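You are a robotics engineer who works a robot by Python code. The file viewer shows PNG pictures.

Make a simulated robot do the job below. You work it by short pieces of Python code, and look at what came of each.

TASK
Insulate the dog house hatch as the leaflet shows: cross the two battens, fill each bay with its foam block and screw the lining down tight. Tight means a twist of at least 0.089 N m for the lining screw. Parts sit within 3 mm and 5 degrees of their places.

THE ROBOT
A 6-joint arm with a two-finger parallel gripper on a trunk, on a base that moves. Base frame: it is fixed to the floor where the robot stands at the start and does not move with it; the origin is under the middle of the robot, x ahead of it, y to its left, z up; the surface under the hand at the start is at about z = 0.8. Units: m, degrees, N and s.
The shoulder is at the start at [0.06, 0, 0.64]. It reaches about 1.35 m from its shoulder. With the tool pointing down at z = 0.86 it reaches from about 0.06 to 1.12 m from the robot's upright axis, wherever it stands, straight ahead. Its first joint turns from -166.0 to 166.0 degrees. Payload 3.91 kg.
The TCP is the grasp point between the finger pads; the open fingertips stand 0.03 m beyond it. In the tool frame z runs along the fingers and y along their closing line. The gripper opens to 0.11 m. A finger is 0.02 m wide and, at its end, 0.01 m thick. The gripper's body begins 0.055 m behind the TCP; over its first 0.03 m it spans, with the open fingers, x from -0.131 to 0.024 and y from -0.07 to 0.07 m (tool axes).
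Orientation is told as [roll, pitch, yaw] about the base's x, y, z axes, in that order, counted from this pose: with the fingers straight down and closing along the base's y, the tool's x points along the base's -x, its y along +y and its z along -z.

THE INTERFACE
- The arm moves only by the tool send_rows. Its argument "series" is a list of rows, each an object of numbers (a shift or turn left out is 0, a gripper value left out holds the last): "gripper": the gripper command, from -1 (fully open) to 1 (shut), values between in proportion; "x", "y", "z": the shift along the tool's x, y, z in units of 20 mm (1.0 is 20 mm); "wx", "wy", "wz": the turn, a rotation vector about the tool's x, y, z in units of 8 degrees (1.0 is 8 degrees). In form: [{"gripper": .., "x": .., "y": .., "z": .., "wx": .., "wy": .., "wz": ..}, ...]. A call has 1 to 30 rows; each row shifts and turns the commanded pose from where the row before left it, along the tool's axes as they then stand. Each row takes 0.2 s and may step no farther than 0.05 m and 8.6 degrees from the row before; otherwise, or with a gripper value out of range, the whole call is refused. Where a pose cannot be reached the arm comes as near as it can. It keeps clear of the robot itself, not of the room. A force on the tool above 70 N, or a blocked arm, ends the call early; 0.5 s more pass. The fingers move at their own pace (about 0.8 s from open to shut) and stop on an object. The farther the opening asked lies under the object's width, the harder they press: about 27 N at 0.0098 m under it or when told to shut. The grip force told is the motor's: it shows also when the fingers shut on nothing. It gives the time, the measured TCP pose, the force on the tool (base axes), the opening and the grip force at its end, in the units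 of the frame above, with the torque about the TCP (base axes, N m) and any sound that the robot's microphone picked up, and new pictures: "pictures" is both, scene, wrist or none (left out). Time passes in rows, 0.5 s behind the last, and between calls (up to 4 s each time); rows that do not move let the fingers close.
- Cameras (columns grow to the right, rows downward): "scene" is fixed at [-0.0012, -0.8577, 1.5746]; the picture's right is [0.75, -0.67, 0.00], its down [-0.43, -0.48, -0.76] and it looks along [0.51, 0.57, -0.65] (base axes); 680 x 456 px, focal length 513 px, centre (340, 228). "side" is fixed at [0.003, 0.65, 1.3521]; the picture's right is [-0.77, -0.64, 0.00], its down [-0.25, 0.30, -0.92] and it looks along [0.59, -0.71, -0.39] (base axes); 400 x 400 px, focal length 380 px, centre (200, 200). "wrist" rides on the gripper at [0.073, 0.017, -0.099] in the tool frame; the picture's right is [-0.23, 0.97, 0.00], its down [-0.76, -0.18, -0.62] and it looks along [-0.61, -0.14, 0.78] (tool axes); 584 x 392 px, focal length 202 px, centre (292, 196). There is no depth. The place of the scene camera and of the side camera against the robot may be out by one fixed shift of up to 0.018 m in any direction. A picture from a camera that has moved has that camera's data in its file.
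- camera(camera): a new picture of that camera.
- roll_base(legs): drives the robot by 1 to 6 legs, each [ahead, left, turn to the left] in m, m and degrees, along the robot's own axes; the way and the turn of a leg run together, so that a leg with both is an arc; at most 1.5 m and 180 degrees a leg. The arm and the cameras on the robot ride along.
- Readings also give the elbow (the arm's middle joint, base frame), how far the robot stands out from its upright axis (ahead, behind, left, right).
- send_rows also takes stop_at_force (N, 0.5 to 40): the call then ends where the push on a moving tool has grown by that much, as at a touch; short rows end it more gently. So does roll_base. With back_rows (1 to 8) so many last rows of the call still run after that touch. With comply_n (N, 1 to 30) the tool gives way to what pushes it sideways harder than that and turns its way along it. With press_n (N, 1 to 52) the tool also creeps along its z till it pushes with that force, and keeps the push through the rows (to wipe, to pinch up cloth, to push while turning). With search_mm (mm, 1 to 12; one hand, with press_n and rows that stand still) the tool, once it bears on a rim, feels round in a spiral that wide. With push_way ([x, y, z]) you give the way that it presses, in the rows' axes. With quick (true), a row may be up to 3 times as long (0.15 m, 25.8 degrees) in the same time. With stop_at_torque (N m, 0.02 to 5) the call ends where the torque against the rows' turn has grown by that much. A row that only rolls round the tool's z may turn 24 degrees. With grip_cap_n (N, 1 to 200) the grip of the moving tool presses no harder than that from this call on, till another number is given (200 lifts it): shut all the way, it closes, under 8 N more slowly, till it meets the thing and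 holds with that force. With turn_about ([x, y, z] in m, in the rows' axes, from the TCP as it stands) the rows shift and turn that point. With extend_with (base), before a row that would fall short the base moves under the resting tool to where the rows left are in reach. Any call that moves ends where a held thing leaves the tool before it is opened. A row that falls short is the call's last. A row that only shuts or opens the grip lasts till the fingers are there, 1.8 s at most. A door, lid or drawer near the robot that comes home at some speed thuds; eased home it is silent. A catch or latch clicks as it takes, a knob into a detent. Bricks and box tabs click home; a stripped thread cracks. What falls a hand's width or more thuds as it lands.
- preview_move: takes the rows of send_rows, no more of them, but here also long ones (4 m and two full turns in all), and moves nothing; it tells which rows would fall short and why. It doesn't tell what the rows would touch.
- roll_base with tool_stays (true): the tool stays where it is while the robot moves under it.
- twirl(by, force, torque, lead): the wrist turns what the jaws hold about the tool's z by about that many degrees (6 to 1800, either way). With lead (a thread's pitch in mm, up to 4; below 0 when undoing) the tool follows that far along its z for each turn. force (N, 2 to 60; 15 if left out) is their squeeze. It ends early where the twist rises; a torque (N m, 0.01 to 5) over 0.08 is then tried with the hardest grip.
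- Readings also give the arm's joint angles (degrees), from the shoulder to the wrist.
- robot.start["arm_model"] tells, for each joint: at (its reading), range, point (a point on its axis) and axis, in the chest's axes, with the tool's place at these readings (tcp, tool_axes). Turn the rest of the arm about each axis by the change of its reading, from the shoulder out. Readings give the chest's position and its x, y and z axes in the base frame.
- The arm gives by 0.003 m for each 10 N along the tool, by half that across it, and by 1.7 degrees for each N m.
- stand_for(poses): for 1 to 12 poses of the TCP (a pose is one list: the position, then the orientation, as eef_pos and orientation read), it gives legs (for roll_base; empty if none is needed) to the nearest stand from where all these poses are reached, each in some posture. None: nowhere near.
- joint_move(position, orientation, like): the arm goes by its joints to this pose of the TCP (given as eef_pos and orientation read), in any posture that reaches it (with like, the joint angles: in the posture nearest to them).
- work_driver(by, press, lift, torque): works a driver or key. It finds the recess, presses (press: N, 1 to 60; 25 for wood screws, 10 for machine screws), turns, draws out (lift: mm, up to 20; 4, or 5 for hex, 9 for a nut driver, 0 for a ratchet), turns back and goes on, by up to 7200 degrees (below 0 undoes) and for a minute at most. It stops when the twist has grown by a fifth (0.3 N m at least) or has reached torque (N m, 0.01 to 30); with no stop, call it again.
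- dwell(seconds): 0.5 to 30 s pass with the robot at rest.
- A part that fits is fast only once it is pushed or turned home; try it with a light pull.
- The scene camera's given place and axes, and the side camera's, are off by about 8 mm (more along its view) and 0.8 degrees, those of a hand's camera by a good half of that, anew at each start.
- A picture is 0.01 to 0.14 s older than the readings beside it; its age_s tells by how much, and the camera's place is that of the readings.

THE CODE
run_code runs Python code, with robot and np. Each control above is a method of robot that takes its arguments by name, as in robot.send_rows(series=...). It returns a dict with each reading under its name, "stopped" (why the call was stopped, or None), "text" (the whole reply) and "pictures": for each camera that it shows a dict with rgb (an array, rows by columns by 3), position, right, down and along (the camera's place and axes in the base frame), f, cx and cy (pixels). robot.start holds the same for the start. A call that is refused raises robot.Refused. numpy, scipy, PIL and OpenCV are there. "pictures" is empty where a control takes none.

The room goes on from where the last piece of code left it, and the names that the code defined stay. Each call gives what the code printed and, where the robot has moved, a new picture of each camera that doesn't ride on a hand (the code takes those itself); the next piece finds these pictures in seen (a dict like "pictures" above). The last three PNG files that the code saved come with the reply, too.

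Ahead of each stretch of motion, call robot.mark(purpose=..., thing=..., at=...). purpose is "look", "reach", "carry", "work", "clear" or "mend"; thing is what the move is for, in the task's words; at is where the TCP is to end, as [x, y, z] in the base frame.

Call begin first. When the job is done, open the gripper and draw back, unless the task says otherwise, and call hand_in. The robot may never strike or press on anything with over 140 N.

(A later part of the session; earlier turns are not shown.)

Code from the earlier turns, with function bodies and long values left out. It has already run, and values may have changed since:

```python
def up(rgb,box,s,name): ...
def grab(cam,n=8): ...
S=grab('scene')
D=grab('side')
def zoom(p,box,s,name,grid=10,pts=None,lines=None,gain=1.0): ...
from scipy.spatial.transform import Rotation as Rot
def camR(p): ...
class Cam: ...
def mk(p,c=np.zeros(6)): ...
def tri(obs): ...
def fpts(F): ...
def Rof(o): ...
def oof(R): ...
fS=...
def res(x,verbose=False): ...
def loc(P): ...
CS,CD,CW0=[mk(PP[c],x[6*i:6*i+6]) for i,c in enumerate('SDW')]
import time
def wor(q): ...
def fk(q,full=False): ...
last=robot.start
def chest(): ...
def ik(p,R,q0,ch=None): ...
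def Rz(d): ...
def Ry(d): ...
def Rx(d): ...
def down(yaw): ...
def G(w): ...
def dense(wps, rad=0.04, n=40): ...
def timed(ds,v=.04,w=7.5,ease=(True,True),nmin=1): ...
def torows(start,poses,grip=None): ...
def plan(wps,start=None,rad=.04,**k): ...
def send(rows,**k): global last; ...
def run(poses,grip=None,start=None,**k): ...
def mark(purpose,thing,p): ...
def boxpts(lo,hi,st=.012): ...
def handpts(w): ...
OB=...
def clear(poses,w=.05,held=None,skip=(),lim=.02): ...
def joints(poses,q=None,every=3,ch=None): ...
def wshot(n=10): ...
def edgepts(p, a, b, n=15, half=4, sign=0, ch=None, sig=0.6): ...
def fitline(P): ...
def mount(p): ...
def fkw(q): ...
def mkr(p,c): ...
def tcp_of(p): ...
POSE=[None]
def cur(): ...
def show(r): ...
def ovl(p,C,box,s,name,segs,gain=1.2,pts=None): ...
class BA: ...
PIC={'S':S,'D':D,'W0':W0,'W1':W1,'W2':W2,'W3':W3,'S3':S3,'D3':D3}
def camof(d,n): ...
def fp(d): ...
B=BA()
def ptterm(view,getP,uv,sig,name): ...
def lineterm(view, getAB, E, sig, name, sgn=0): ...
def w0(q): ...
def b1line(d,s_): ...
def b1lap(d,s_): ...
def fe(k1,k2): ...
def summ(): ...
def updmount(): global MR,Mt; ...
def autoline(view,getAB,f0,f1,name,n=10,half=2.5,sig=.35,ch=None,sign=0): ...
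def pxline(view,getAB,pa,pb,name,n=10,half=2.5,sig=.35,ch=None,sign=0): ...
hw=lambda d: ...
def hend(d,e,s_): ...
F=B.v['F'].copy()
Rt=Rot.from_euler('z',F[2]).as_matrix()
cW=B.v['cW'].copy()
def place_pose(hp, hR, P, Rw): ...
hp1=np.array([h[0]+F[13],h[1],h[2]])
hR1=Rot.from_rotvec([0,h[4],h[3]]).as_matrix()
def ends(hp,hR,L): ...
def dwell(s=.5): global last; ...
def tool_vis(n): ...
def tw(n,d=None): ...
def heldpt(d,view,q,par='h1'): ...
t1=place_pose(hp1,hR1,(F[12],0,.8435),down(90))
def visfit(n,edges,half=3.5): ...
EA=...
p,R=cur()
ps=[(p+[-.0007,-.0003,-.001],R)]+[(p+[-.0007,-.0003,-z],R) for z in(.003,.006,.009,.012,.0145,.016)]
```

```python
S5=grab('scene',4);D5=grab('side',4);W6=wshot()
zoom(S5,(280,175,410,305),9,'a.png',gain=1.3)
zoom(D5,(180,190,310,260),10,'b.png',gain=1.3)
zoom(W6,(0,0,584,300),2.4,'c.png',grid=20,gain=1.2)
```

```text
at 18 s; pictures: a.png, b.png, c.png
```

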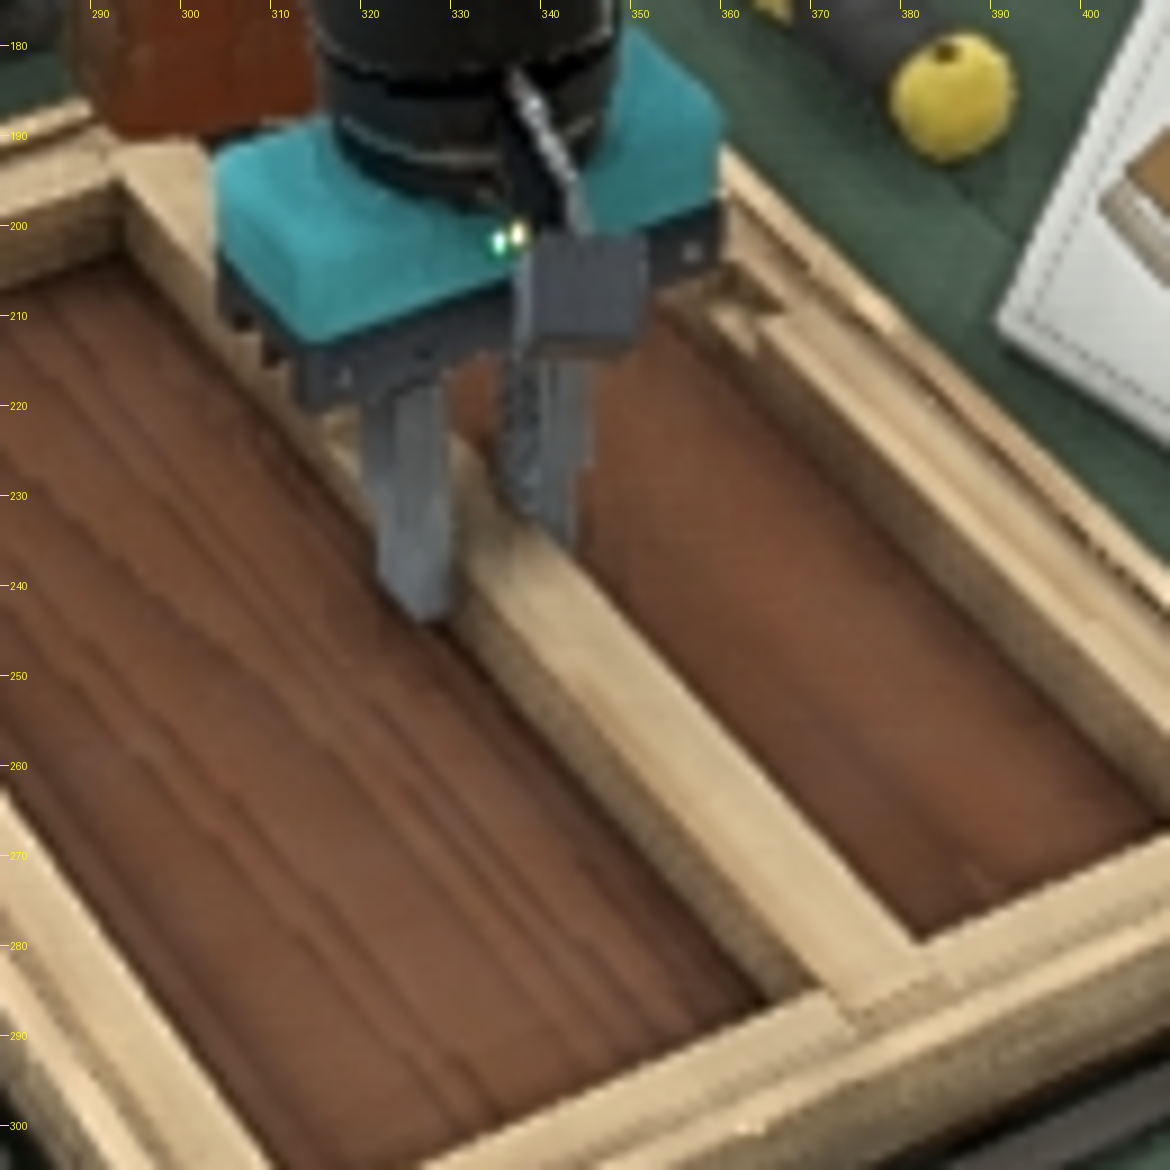

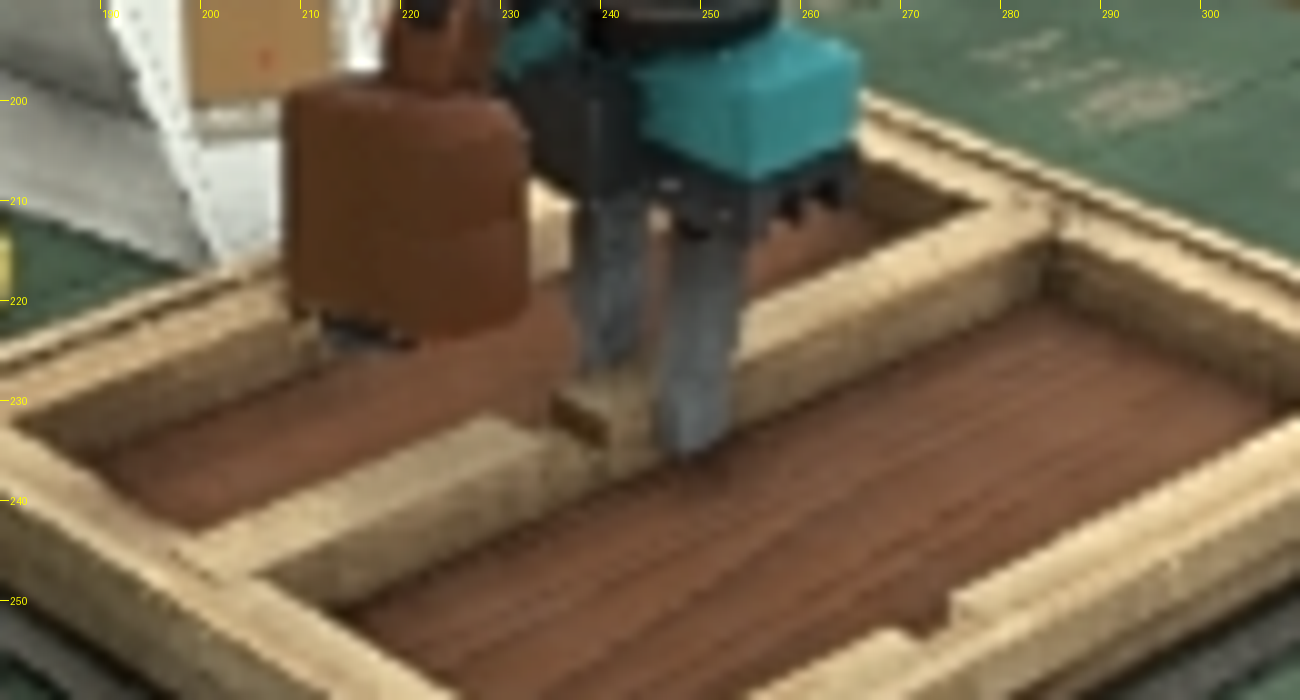

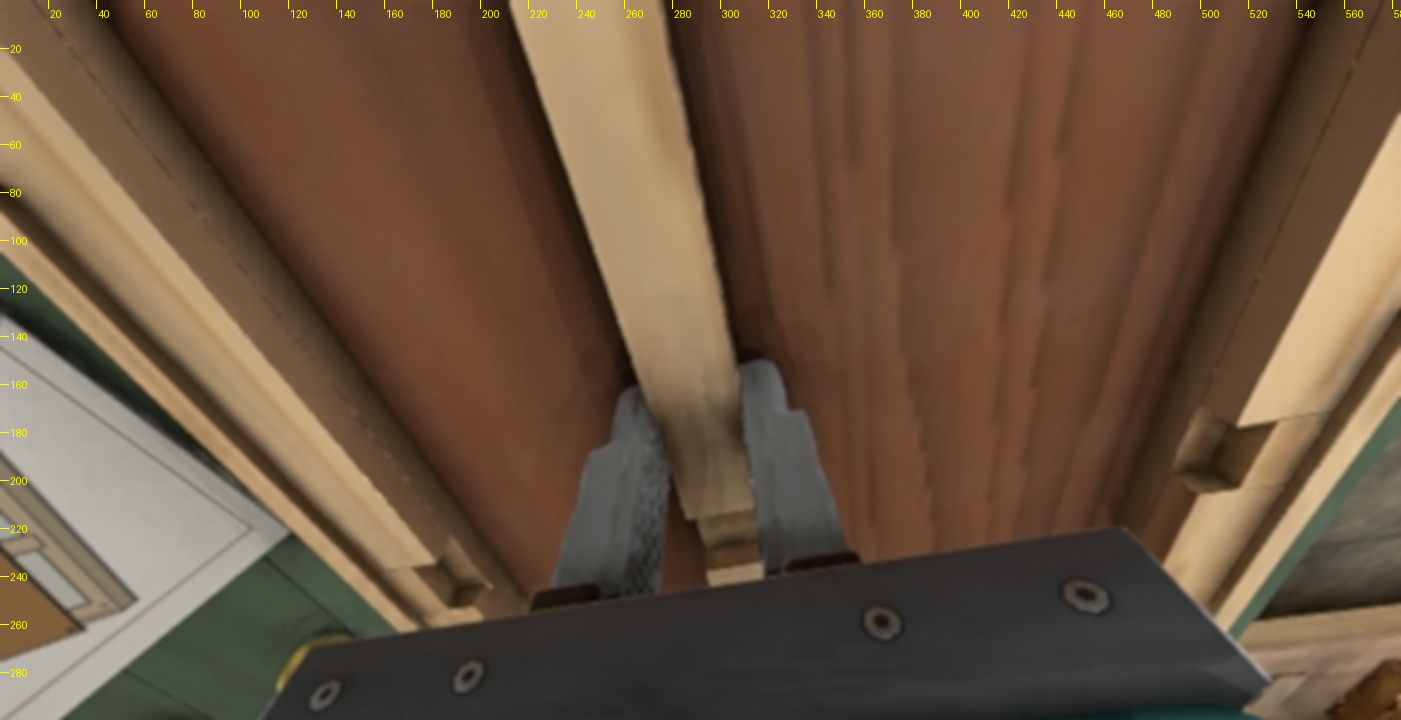

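```python
def cams():
    global CS,CD,cW
    CS=mk(S,B.v['cS']);CD=mk(D,B.v['cD']);cW=B.v['cW'].copy()
cams();d=dict(B.v)
zt=B.v['b1'][3]
Lm=(loc(CS.onz(fS['b2Ln'],zt))+loc(CS.onz(fS['b2Lf'],zt)))/2;Rm=loc(camof(d,'W1').onz((395,219.3),zt));print(Lm,Rm,np.linalg.norm(Lm-Rm))
ax2=(Lm-Rm)/np.linalg.norm(Lm-Rm);yaw2=np.degrees(np.arctan2(ax2[1],ax2[0]));c2=(Lm+Rm)/2-ax2*.012;print(c2,yaw2)
p,R=cur()
mark('work','long batten',p-[0,0,.002])
r=run([(p-[0,0,z],R) for z in(.0015,.003)],stop_at_force=8)
p,R=cur()
pg=(np.array([c2[0],c2[1],.915]),down(yaw2))
ps=[(p,R)]+plan([(p+[0,0,.07],R),(np.array([.2,.16,.99]),down(86)),(pg[0]+[-.03,-.01,.05],pg[1]),pg],rad=.06)
OB.pop('b1');clear(ps,.05)
mark('reach','short batten',pg[0])
r=run(ps,grip=G(.05))
W7=wshot();PIC['W7']=W7;zoom(W7,(0,0,584,300),2.4,'a.png',grid=20,gain=1.3)
```

```text
[0.4291 0.403  0.8227] [0.3908 0.1467 0.8227] 0.2591471456372115
[0.4082 0.2629 0.8227] 81.48334456269187
stop: None | t 18.4 | uvz [0.0216 0.0041 0.8427] (read [0.0214 0.0036 0.8441] ) rpy [-0.04  0.89 90.16] | F [-0.2  0.4  7.3] T [-0.272  0.042  0.02 ] | w 0.023 27.0 | q [24.7, -4.1, 0.0, 118.5, -0.9, 65.1, -104.1]
18 rows; near: {('tip', 'table'): (0.0126, 0), ('tip', 'fix'): (-0.0014, 0)}
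stop: None | t 23.1 | uvz [0.4079 0.2608 0.9145] (read [0.4082 0.2604 0.9124] ) rpy [ 0.14 -0.76 81.71] | F [0.2 0.  0.1] T [0.039 0.007 0.03 ] | w 0.0504 0.1 | q [2.6, 31.3, 0.0, 63.3, 0.7, 85.0, -73.8]
at 23 s; pictures: scene, side, a.png
```

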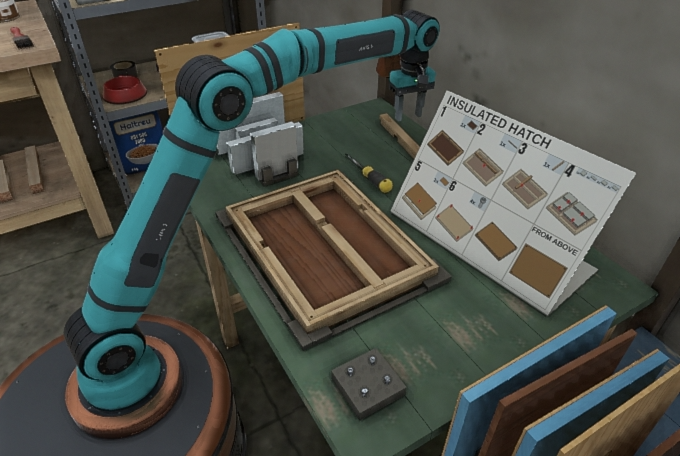

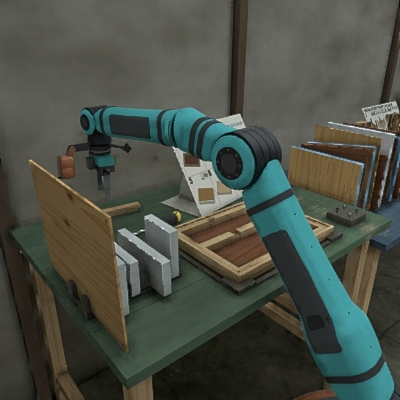

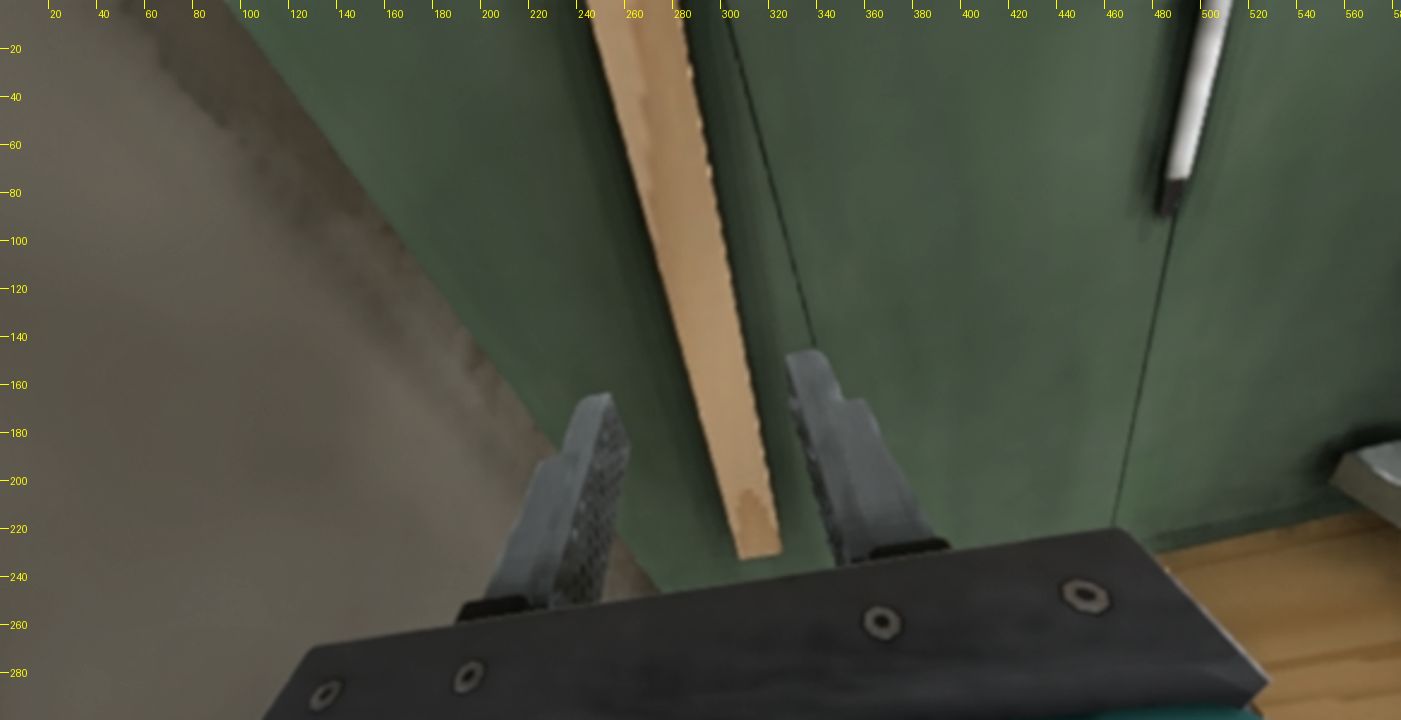

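```python
C7=mk(W7,cW);o=[]
for a,b in(((248,10),(305,222)),((284,10),(323,222))):
    P=np.array([loc(C7.onz(e,zt)) for e in edgepts(W7,a,b,20,3)]);k=np.polyfit(P[:,1],P[:,0],1);o.append(k)
k=np.mean(o,0);print(np.polyval(o[0],.26)-np.polyval(o[1],.26),np.polyval(k,.263),np.degrees(np.arctan(k[0])))
Le=np.mean([loc(C7.onz(e,zt)) for e in edgepts(W7,(311,232),(322,230.5),5,2.5)],0);print('left end',Le)
yaw2=90-np.degrees(np.arctan(k[0]));ax2=Rz(yaw2)[:,0]
Le[0]=np.polyval(k,Le[1]);c2=Le-ax2*(.13+.012)
CMD=[cur()]
def blend(a,b,f): return a[0]*(1-f)+b[0]*f,a[1]@Rot.from_rotvec(Rot.from_matrix(a[1].T@b[1]).as_rotvec()*f).as_matrix()
def integ(s,rows):
    p,R=s
    for r in rows:
        p=p+R@np.array([r.get(k,0) for k in'xyz'])*.02;R=R@Rot.from_rotvec(np.radians(8)*np.array([r.get(k,0) for k in('wx','wy','wz')])).as_matrix()
    return p,R
def send(rows,**k):
    global last
    r=robot.send_rows(series=rows,**k);last=r;show(r)
    if r['stopped'] or 'press_n' in k or 'comply_n' in k or 'touch' in r['text']: CMD[0]=cur()
    else:
        c=integ(CMD[0],rows);m=cur()
        print('   err',((m[0]-c[0])*1000).round(1),np.degrees(Rot.from_matrix(m[1]@c[1].T).as_rotvec()).round(2))
        free=np.linalg.norm(r['ft_force'])<3.5 and np.linalg.norm(r['wrist_torque'])<.1
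        CMD[0]=blend(c,m,.3) if free else c
    return r
def plan(wps,start=None,rad=.04,**k):
    return timed(dense([start or CMD[0]]+list(wps),rad),**k)
def run(poses,grip=None,start=None,tail=(),**k):
    rows=torows(start or CMD[0],poses,grip)+list(tail)
    nch=int(np.ceil(len(rows)/30));m=int(np.ceil(len(rows)/nch))
    for i in range(0,len(rows),m):
        r=send(rows[i:i+m],**k)
        if r['stopped']: break
    return r
g2=(np.array([c2[0],c2[1],.837]),down(yaw2));print(g2[0],yaw2)
mark('reach','short batten',g2[0])
r=run(plan([g2],v=.025),tail=[dict(gripper=G(.008))])
W8=wshot();PIC['W8']=W8;PIC['S8']=grab('scene',4);zoom(W8,(0,0,584,300),2.4,'a.png',grid=20,gain=1.3);zoom(PIC['S8'],(350,90,440,170),10,'b.png',gain=1.3)
```

```text
0.02531776619919912 0.4060183879642146 8.443484309440802
left end [0.4282 0.4048 0.8227]
[0.4062 0.2643 0.837 ] 81.5565156905592
stop: None | t 25.6 | uvz [0.4076 0.2647 0.8354] (read [0.4071 0.2646 0.8366] ) rpy [ 0.25  0.42 81.28] | F [-0.7 -0.2  1.7] T [-0.175  0.069  0.02 ] | w 0.023 27.4 | q [2.1, 32.0, 0.0, 70.4, -0.4, 77.6, -72.8]
   err [ 1.4  0.4 -1.6] [-0.38  0.31 -0.28]
at 26 s; pictures: scene, side, a.png, b.png
```

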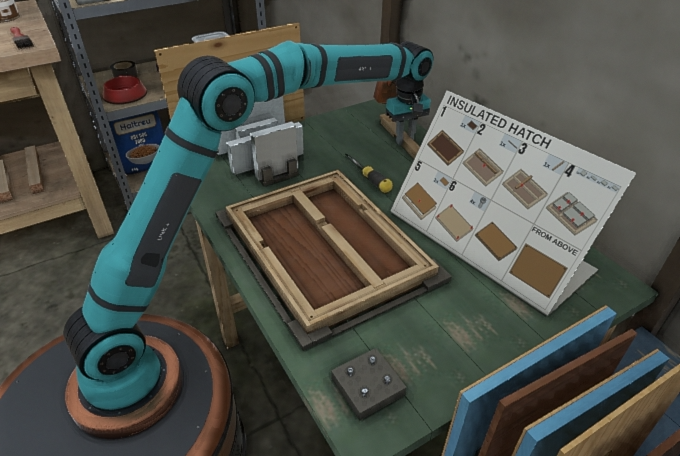

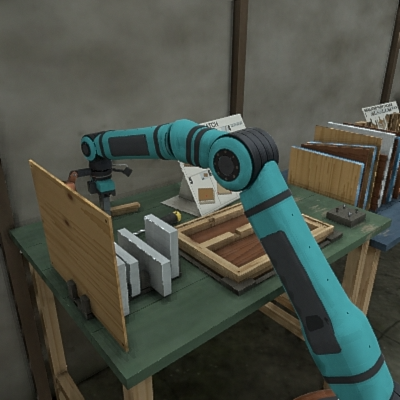

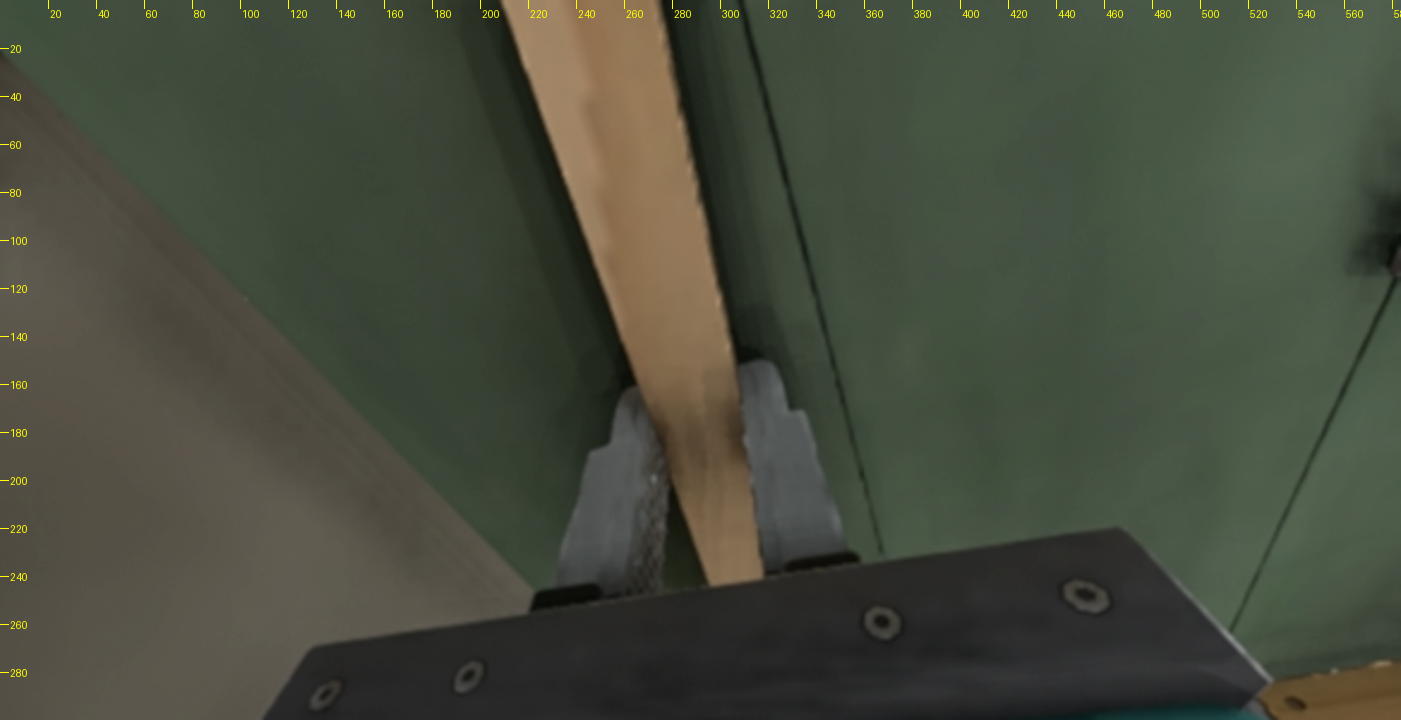

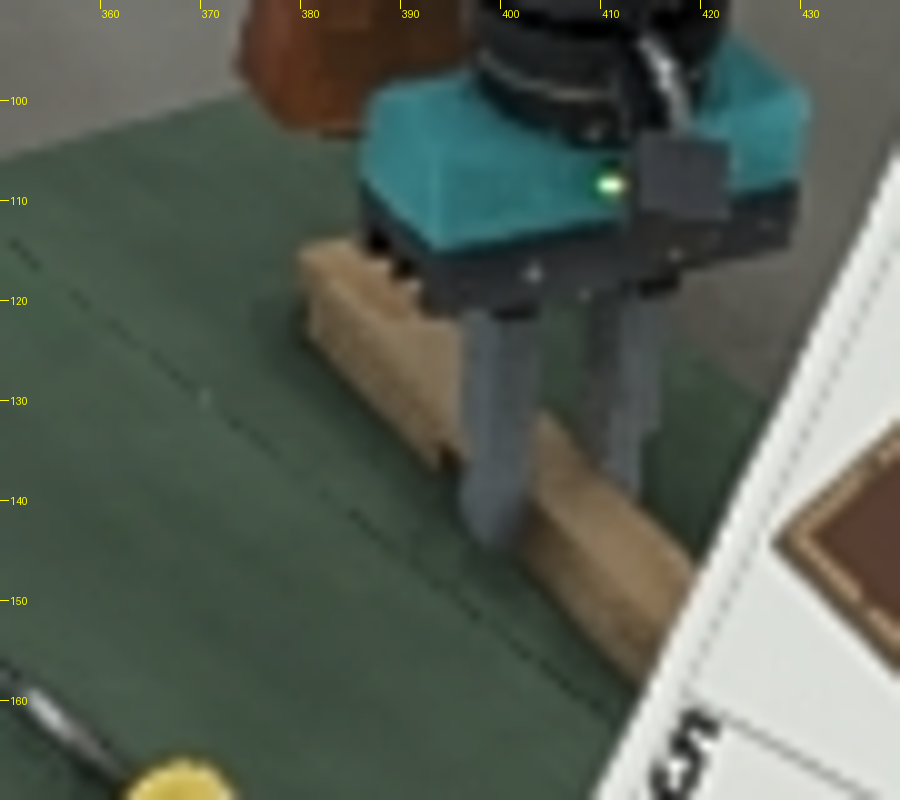

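```python
p,R=CMD[0]
held=boxpts((-.142,-.012,.014),(.118,.012,.038))
OB.pop('b2');OB['bl']=((.008,-.17,.8),(.032,.17,.8285))
tgt=(np.array([-.012,F[13],.873]),down(0))
ps=plan([(p+[0,0,.05],R),(np.array([.34,.22,.95]),down(65)),(np.array([.08,.08,.94]),down(12)),(np.array([-.012,F[13],.91]),down(0)),tgt],rad=.05)
clear(ps,.024,held);joints(ps,every=0)
```

```text
17 rows; near: {('held', 'table'): (0.0123, 0), ('held', 'wN'): (-0.0006, 16), ('held', 'wF'): (-0.0006, 16), ('held', 'bl'): (0.0065, 16), ('tip', 'bl'): (0.0176, 16)}
max step 5.8
at 26 s; pictures: none, as the robot has not moved
```

```python
tgt=(np.array([-.012,F[13],.876]),down(0))
ps=plan([(p+[0,0,.05],R),(np.array([.34,.22,.95]),down(65)),(np.array([.08,.08,.94]),down(12)),(np.array([-.012,F[13],.915]),down(0)),tgt],rad=.05)
mark('carry','short batten',(-.012,F[13],.842))
r=run(ps)
W9=wshot();PIC['W9']=W9;PIC['S9']=grab('scene',4);PIC['D9']=grab('side',4);FP=fpts(F)
zoom(W9,(0,0,584,300),2.4,'a.png',grid=20,gain=1.2,pts=[mk(W9,cW).proj(FP[k]) for k in FP if k[0] in 'nk'])
zoom(PIC['S9'],(245,165,385,265),10,'b.png',gain=1.3);zoom(PIC['D9'],(185,185,305,270),11,'c.png',gain=1.3)
```

```text
stop: None | t 29.7 | uvz [-0.0138  0.0459  0.8755] (read [-0.0136  0.0459  0.8773] ) rpy [-0.17 -0.05 -0.36] | F [ 0.2 -1.  -0.6] T [-0.021  0.006  0.01 ] | w 0.023 27.0 | q [21.0, -9.3, 0.0, 119.9, -0.3, 69.2, -10.1]
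   err [-1.8  0.5 -0.5] [-0.17 -0.05 -0.36]
at 30 s; pictures: scene, side, a.png, b.png, c.png
```

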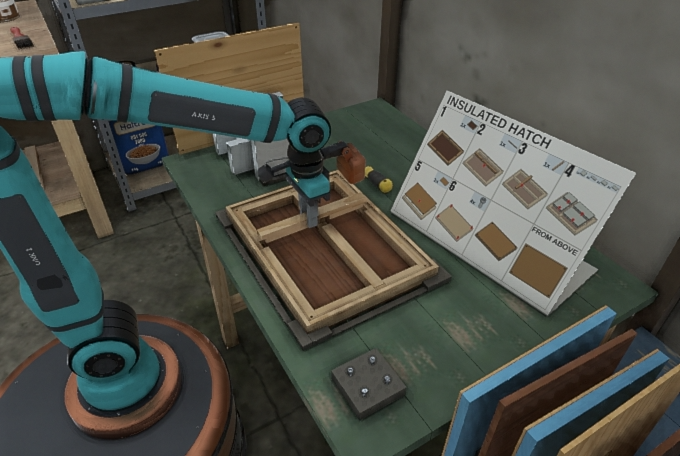

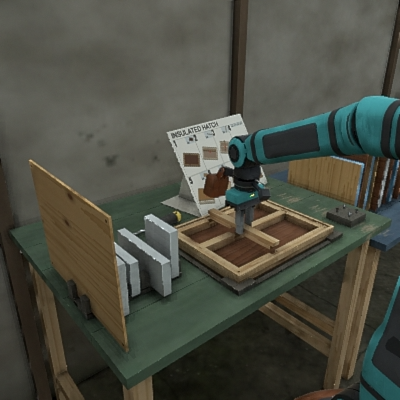

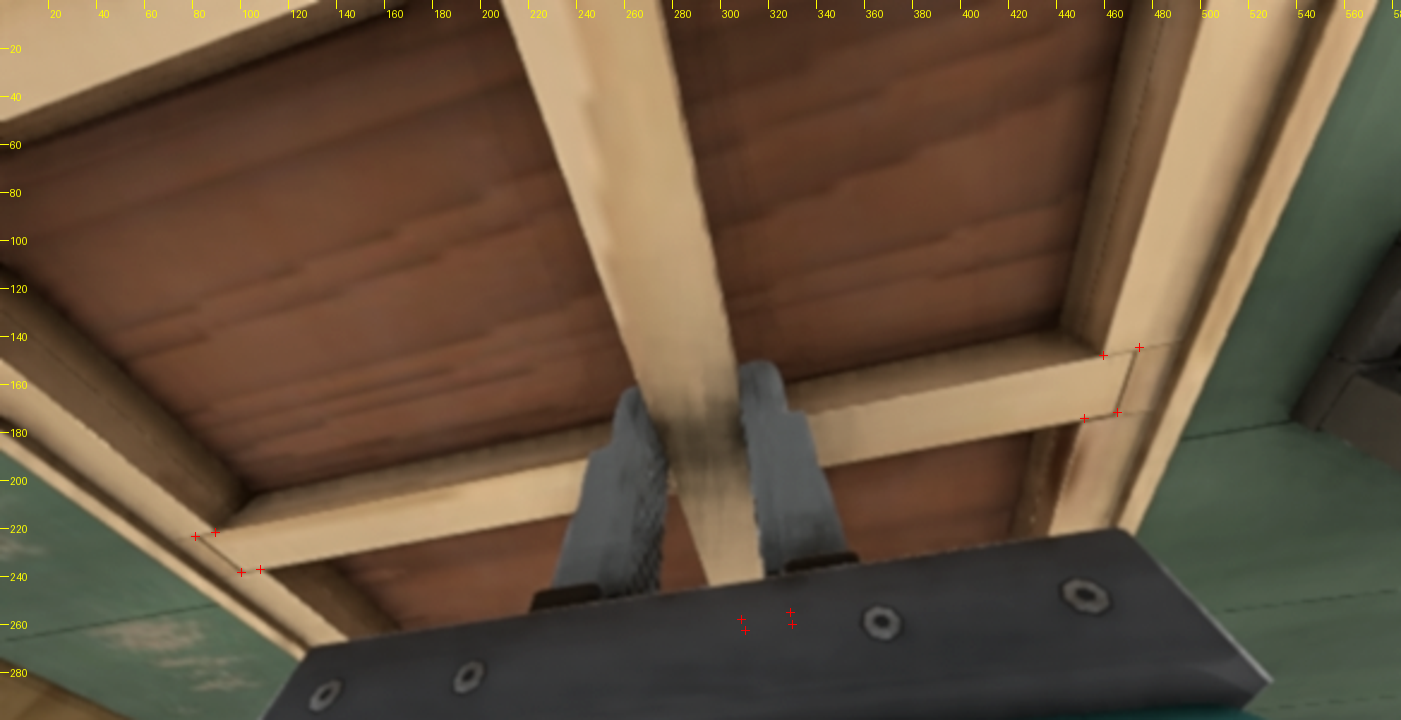

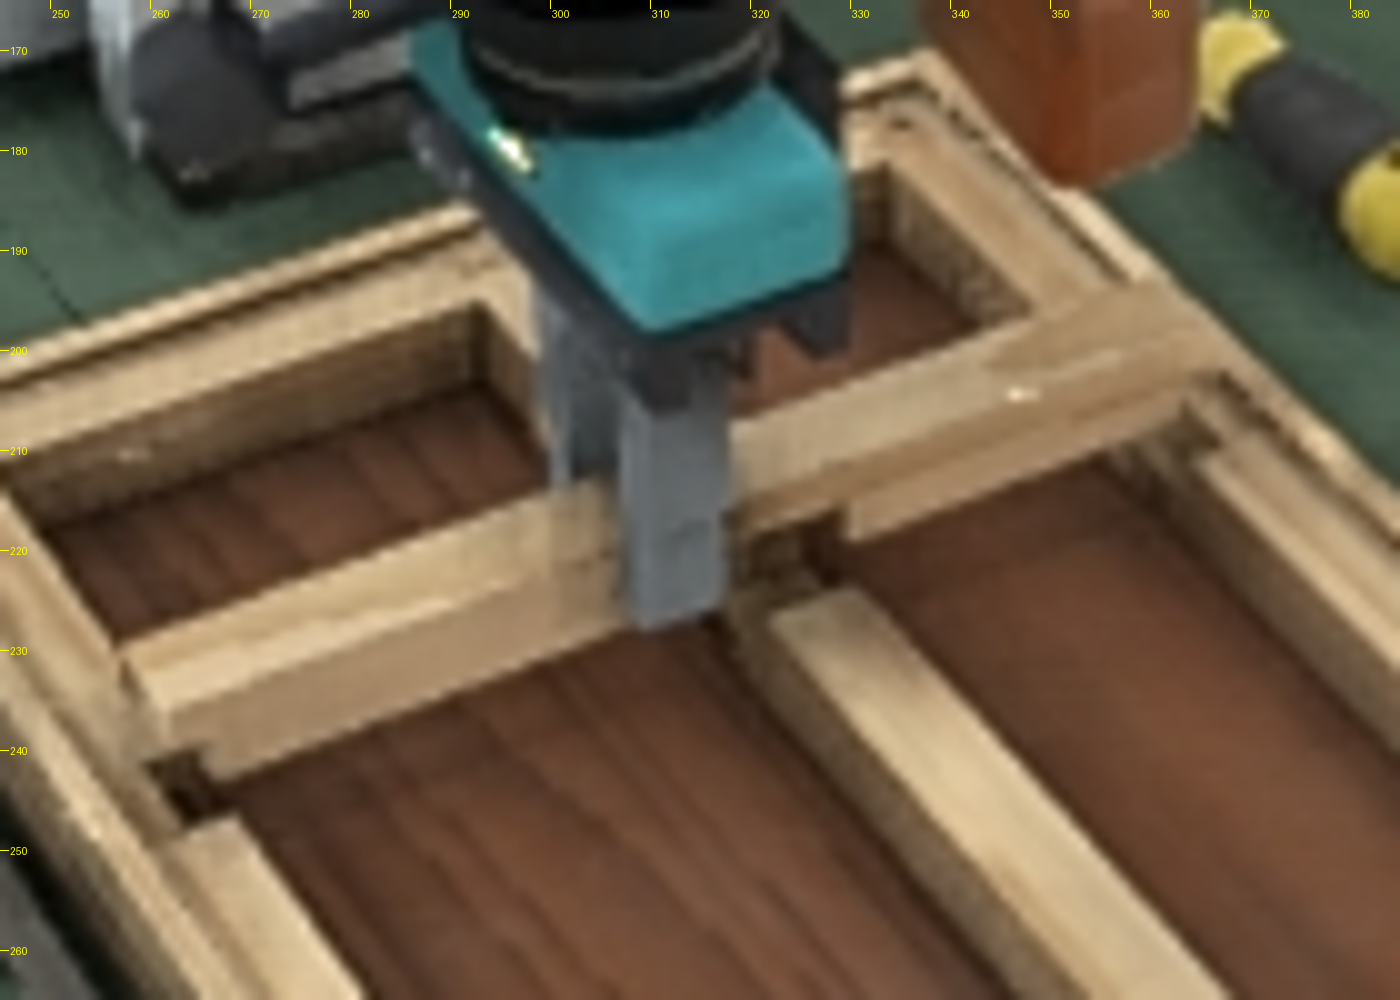

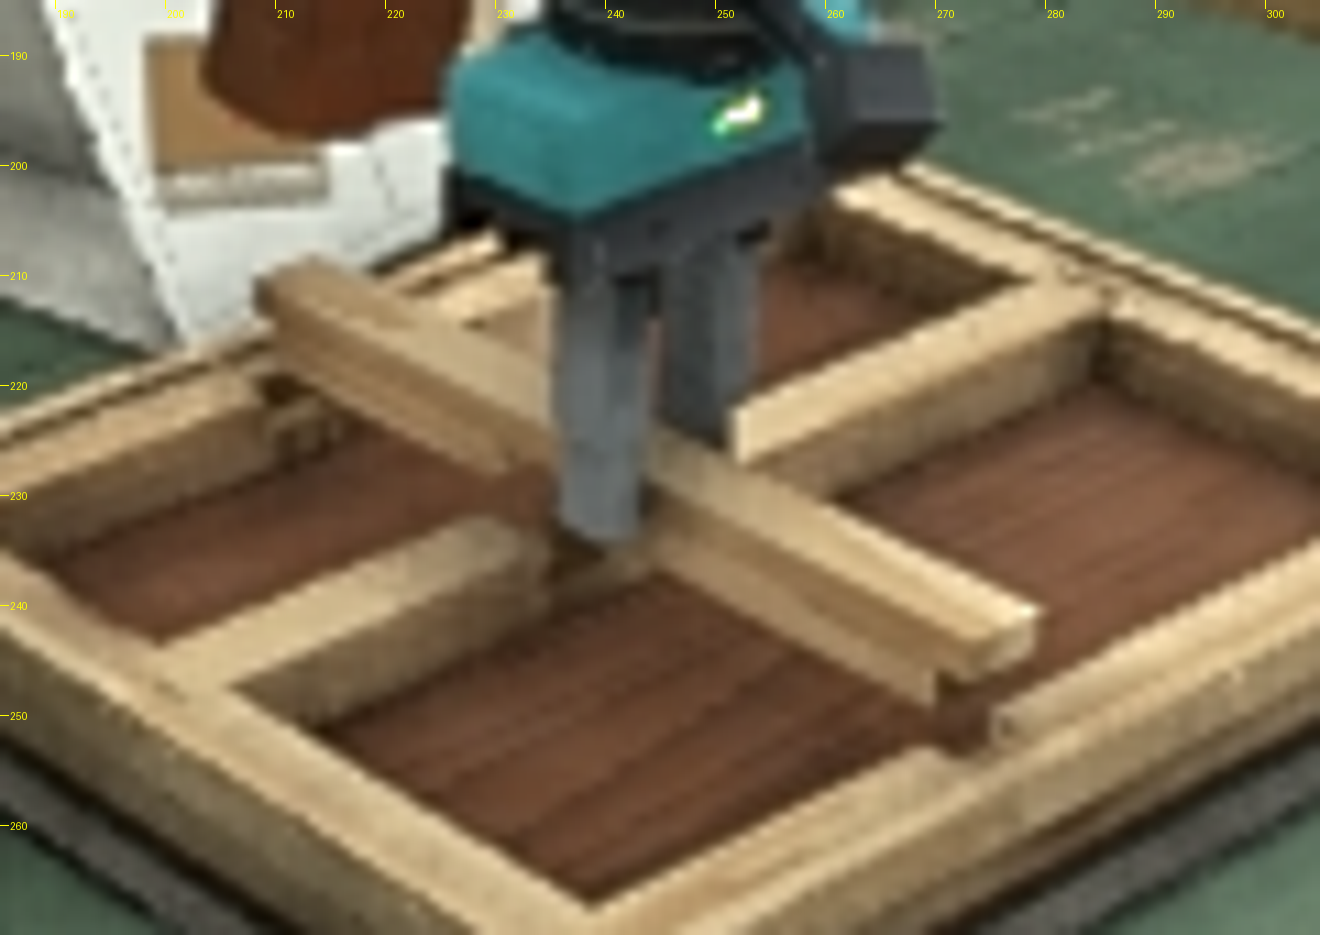

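```python
n='W9';B.add('e'+n,np.zeros(6),[.0007]*3+[.0015]*3)
EB=[('iNL','iFL',.1,.5),('oNL','oFL',.1,.65),('rNL','rFL',.1,.65),('iNR','iFR',.3,.52),('oNR','oFR',.35,.72),('nRn','nLn',.05,.42),('nRn','nLn',.74,.96),('nRf','nLf',.05,.42),('nRf','nLf',.77,.96),('iNR','iNL',.3,.52)]
for a,b,f0,f1 in EB: autoline(n,fe(a,b),f0,f1,a+b,half=3,sig=.25,ch=(1,0,0))
B.add('h2',[-.012,0,.013,0,0,.1297],[.003,.0002,.003,.002,.02,.001])
def h2p(d,q): return heldpt(d,'W9',q,'h2')
for a,b,s_ in(((213,10),(264,150),-1),((276,10),(305,142),1)):
    pxline('W9',lambda d,s_=s_:(h2p(d,(0,s_*hw(d),0)),h2p(d,(.1,s_*hw(d),0))),a,b,'held2',half=4,ch=(0,1,0),sig=.25)
for v_,uv,e,s_ in(('S9',(256.8,230.6),1,1),('S9',(261.3,236.6),1,-1),('D9',(279.7,240.3),1,-1),('D9',(273.7,243.8),1,1),('D9',(207.9,210.6),-1,1),('D9',(213.7,208.1),-1,-1)):
    ptterm(v_,lambda d,e=e,s_=s_:h2p(d,(e*d['h2'][5],s_*hw(d),0)),np.array(uv),.45,'h2end')
ptterm('S9',lambda d:h2p(d,(-d['F'][12]-.0125,-hw(d),.024)),np.array((330,219.7)),.5,'h2lap')
pxline('S9',lambda d:(h2p(d,(.1,hw(d),0)),h2p(d,(0,hw(d),0))),(262,228.6),(296,215.7),'h2edge',half=2,ch=(0,1,0),sig=.25)
pxline('S9',lambda d:(h2p(d,(.1,hw(d),0)),h2p(d,(0,hw(d),0))),(322,206.3),(343,198.7),'h2edge',half=2,ch=(0,1,0),sig=.25)
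pxline('D9',lambda d:(h2p(d,(.1,-hw(d),0)),h2p(d,(0,-hw(d),0))),(262,231.5),(276,238.3),'h2edge',half=2,ch=(0,1,0),sig=.25)
t0=time.time();print(B.solve(),time.time()-t0);B.report(1.5);summ();print(B.v['h2'],B.sd['h2'],B.v['b1'])
def refresh():
    global F,Rt
    cw=wor(CMD[0][0]),Rt@CMD[0][1]
    F=B.v['F'].copy();Rt=Rot.from_euler('z',F[2]).as_matrix();cams();CMD[0]=(loc(cw[0]),Rt.T@cw[1])
refresh();print(tcp_of(W9)[0],CMD[0][0],oof(CMD[0][1]))
POSE[0]=tool_vis('W9');print(cur()[0],oof(cur()[1]))
h=B.v['h2'];hp2=h[:3].copy();hR2=Rot.from_rotvec([0,h[4],h[3]]).as_matrix();ends(hp2,hR2,.13)
```

```text
157.50784315271883 50.55543875694275
   D:hFR [3. 3.]
   W2:lap (np.float64(-1.1), np.float64(2.4))
   D:oFLoFR (np.float64(1.7), np.float64(2.4))
cW [-0.0014 -0.0018  0.0037 -0.0032  0.0015  0.0033] [0.0002 0.0006 0.0007 0.0009 0.0012 0.0013]
{'cx': 0.5149, 'cy': -0.2209, 'yaw': -0.1814, 'zl': 0.8288, 'ai': 0.1199, 'bi': 0.1695, 'ao': 0.15, 'bo': 0.1998, 'rim': 0.0048, 'ah': 0.1309, 'bh': 0.1811, 'depth': 0.0256, 'un': 0.0199, 'vn': 0.0451, 'nw': 0.0245, 'nd': 0.0104} [0.0004 0.0005 0.0015 0.0008] rw [0.008] [array([0.074]), array([0.0656]), array([0.0953])]
[-0.0122 -0.0001  0.0131 -0.0013 -0.0067  0.1297] [0.0008 0.0002 0.0009 0.0017 0.003  0.0006] [0.2854 0.0175 0.0124 0.8226 0.2488 0.0126]
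[-0.0148  0.0449  0.8755] [-0.0135  0.0445  0.8758] [-0.0503 -0.0139 -0.1191]
[-0.0149  0.0453  0.876 ] [-0.0499 -0.0276 -0.2634]
ends [array([0.1273, 0.0447, 0.8638]), array([-0.1327,  0.0456,  0.8619])]
at 30 s; pictures: none, as the robot has not moved
```

```python
def servo(t,gain=1.0):
    # new commanded pose: the command shifted by what the measured pose lacks
    p,R=cur();c,C=CMD[0]
    a=(c+(t[0]-p),t[1]@R.T@C)
    return blend(t,a,gain)
t2=place_pose(hp2,hR2,(0,F[13],.8555),down(0));print(t2[0],oof(t2[1]))
r=run(plan([servo(t2,.5)],v=.008,nmin=3),stop_at_force=5)
EB2=[('iNL','iFL',.1,.5),('oNL','oFL',.1,.6),('rNL','rFL',.1,.6),('iNR','iFR',.35,.52),('oNR','oFR',.4,.66),('nRn','nLn',.05,.42),('nRn','nLn',.76,.96),('nRf','nLf',.05,.42),('nRf','nLf',.79,.96),('iNR','iNL',.35,.52)]
visfit('W10',EB2);ends(hp2,hR2,.13)
```

```text
[-0.0121  0.0451  0.8687] [-0.0003  0.3861 -0.075 ]
stop: None | t 30.7 | uvz [-0.0116  0.0467  0.869 ] (read [-0.0108  0.0469  0.8685] ) rpy [-0.06  0.36 -0.06] | F [-0.   0.6 -0.3] T [-0.021  0.006  0.01 ] | w 0.023 27.2 | q [20.9, -8.6, 0.0, 120.1, -0.2, 68.8, -10.4]
   err [-0.2  1.9  0.4] [-0.06 -0.03 -0.06]
vis [-0.0122  0.0457  0.8692] [ 0.11  0.35 -0.03] [-0.0014 -0.0001 -0.0004  0.0005  0.0025  0.0013]
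ends [array([0.1298, 0.0457, 0.8561]), array([-0.1302,  0.0455,  0.8559])]
at 31 s; pictures: scene, side
```

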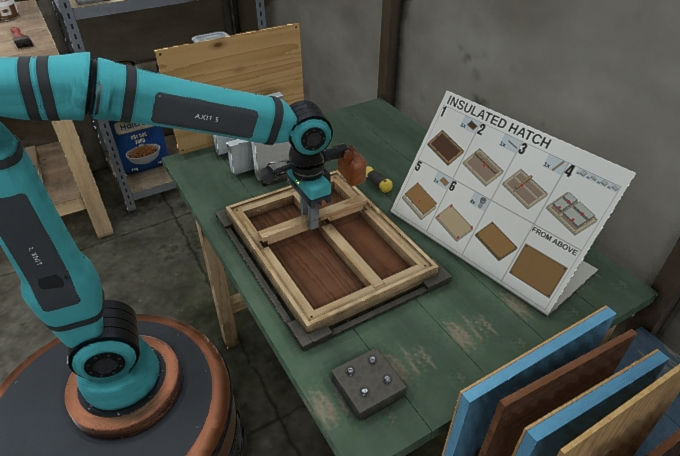

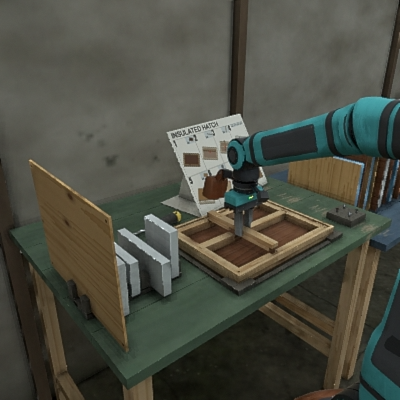

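```python
p,R=CMD[0]
ps=[(p+[.0001,-.0005,-z],R) for z in(.002,.005,.009,.013,.016,.019,.022,.025,.0275,.029)]
r=run(ps,stop_at_force=8);print(r['text']);ends(hp2,hR2,.13)
zoom(grab('scene',3),(245,165,385,265),10,'b.png',gain=1.3)
```

```text
stop: stopped in row 8: the force on the tool changed by as much as was asked; the commanded pose now lies on the row's line, as far along as the tool got | t 32.7 | uvz [-0.0127  0.0475  0.8523] (read [-0.0126  0.0466  0.8539] ) rpy [ 0.02  0.38 -0.1 ] | F [ 0.2 -0.5  1.8] T [0.048 0.07  0.   ] | w 0.023 27.2 | q [20.9, -8.2, 0.0, 121.4, -0.1, 67.0, -10.3]
   > stopped in row 8: the force on the tool changed by as much as was asked; the commanded pose now lies on the row's line, as far along as the tool got
time: 32.7
eef_pos: [0.5109, -0.1728, 0.8539]
orientation: [-0.2, 0.5, -10.6]
ft_force: [0.1, -0.5, 1.8]
wrist_torque: [0.06, 0.06, 0.0]
gripper_width: 0.023
finger_force: 27.2
joint angles: [20.9, -8.2, 0.0, 121.4, -0.1, 67.0, -10.3]
elbow: [0.0224, 0.0145, 1.2332]
joints allow a turn about the tool's z of: [180.0, -160.0]
robot x, y, heading: [0.0003, -0.0012, -0.1]
stands out: [0.652, 0.305, 0.305, 0.305]
chest position: [0.062, -0.0005, 0.6389]
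chest axes: [[1.0, 0.0, -0.0021], [0.0, 1.0, 0.0005], [0.0021, -0.0005, 1.0]]
stopped in row 8: the force on the tool changed by as much as was asked; the commanded pose now lies on the row's line, as far along as the tool got
ends [array([0.1294, 0.0473, 0.8391]), array([-0.1306,  0.0475,  0.839 ])]
at 33 s; pictures: scene, side, b.png
```

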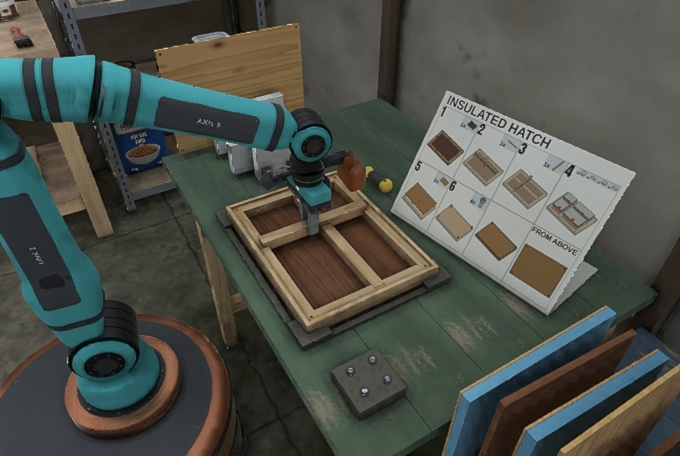

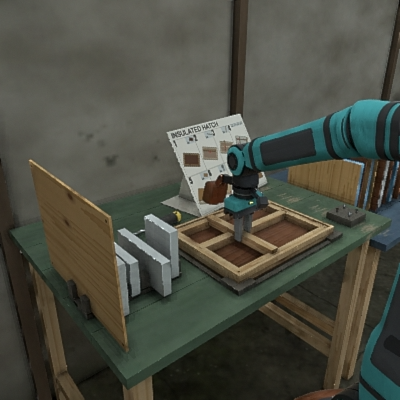

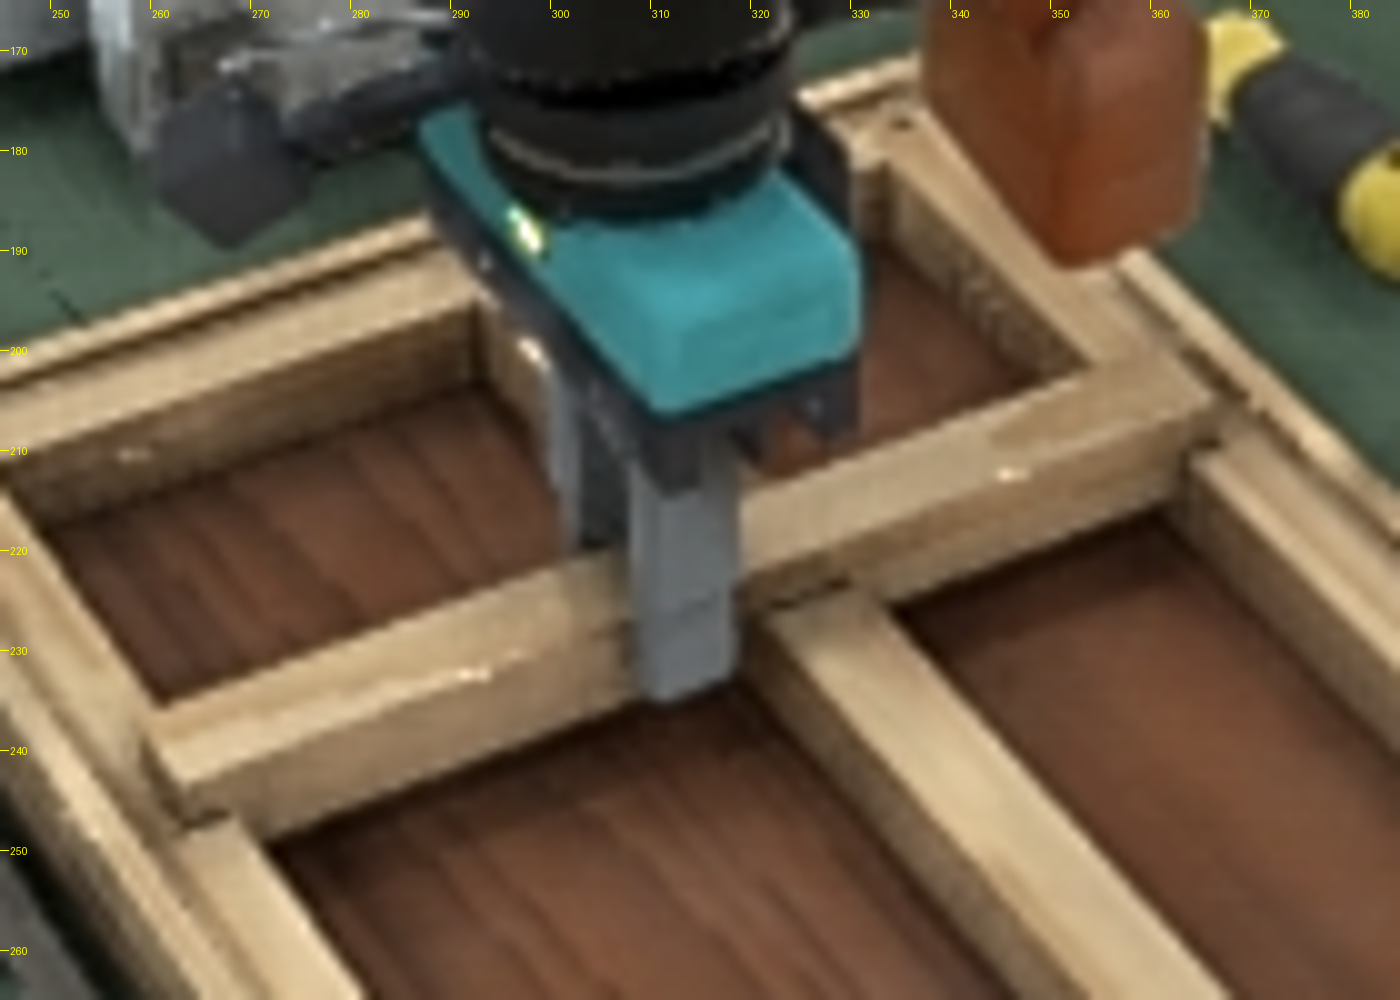

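```python
EB3=[('iNL','iFL',.15,.5),('oNL','oFL',.2,.55),('rNL','rFL',.2,.55),('iNR','iFR',.4,.52),('nRn','nLn',.05,.42),('nRn','nLn',.78,.96),('nRf','nLf',.2,.42),('nRf','nLf',.8,.96),('iNR','iNL',.3,.45)]
visfit('W11',EB3);ends(hp2,hR2,.13)
C=camof(dict(B.v),'W11');FP=fpts(F)
zoom(PIC['W11'],(0,0,584,300),2.4,'a.png',grid=20,gain=1.2,lines=[(C.proj(FP[a]+(FP[b]-FP[a])*f0),C.proj(FP[a]+(FP[b]-FP[a])*f1)) for a,b,f0,f1 in EB3])
```

```text
vis [-0.0126  0.0464  0.8535] [ 0.08  0.25 -0.04] [-0.0013  0.0008 -0.0007 -0.002   0.0019  0.0001]
ends [array([0.1295, 0.0464, 0.8406]), array([-0.1305,  0.0463,  0.84  ])]
Traceback (most recent call last):
  File "code33", line 5, in <module>
    zoom(PIC['W11'],(0,0,584,300),2.4,'a.png',grid=20,gain=1.2,lines=[(C.proj(FP[a]+(FP[b]-FP[a])*f0),C.proj(FP[a]+(FP[b]-FP[a])*f1)) for a,b,f0,f1 in EB3])
                                                                              ~~^^^
KeyError: 'rNL'
at 33 s; pictures: none, as the robot has not moved
```

```python
p,R=CMD[0]
ps=[(p+[.0004,-.0014,.0006],R),(p+[.0004,-.0015,0],R)]+[(p+[.0004,-.0015,-z],R) for z in(.002,.005,.008,.011,.013,.015)]
r=run(ps,stop_at_force=9);ends(hp2,hR2,.13)
zoom(grab('scene',3),(245,165,385,265),10,'b.png',gain=1.3)
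```

```text
stop: None | t 34.5 | uvz [-0.012   0.0447  0.8413] (read [-0.0113  0.0459  0.8414] ) rpy [0.06 0.28 0.01] | F [-1.6 -1.5  6.3] T [-0.013 -0.206  0.01 ] | w 0.023 27.1 | q [21.1, -7.7, 0.0, 122.3, -0.1, 65.7, -10.6]
   err [ 0.3 -1.3  4. ] [ 0.03 -0.11  0.11]
ends [array([0.1301, 0.0449, 0.8284]), array([-0.1299,  0.0445,  0.8279])]
at 35 s; pictures: scene, side, b.png
```

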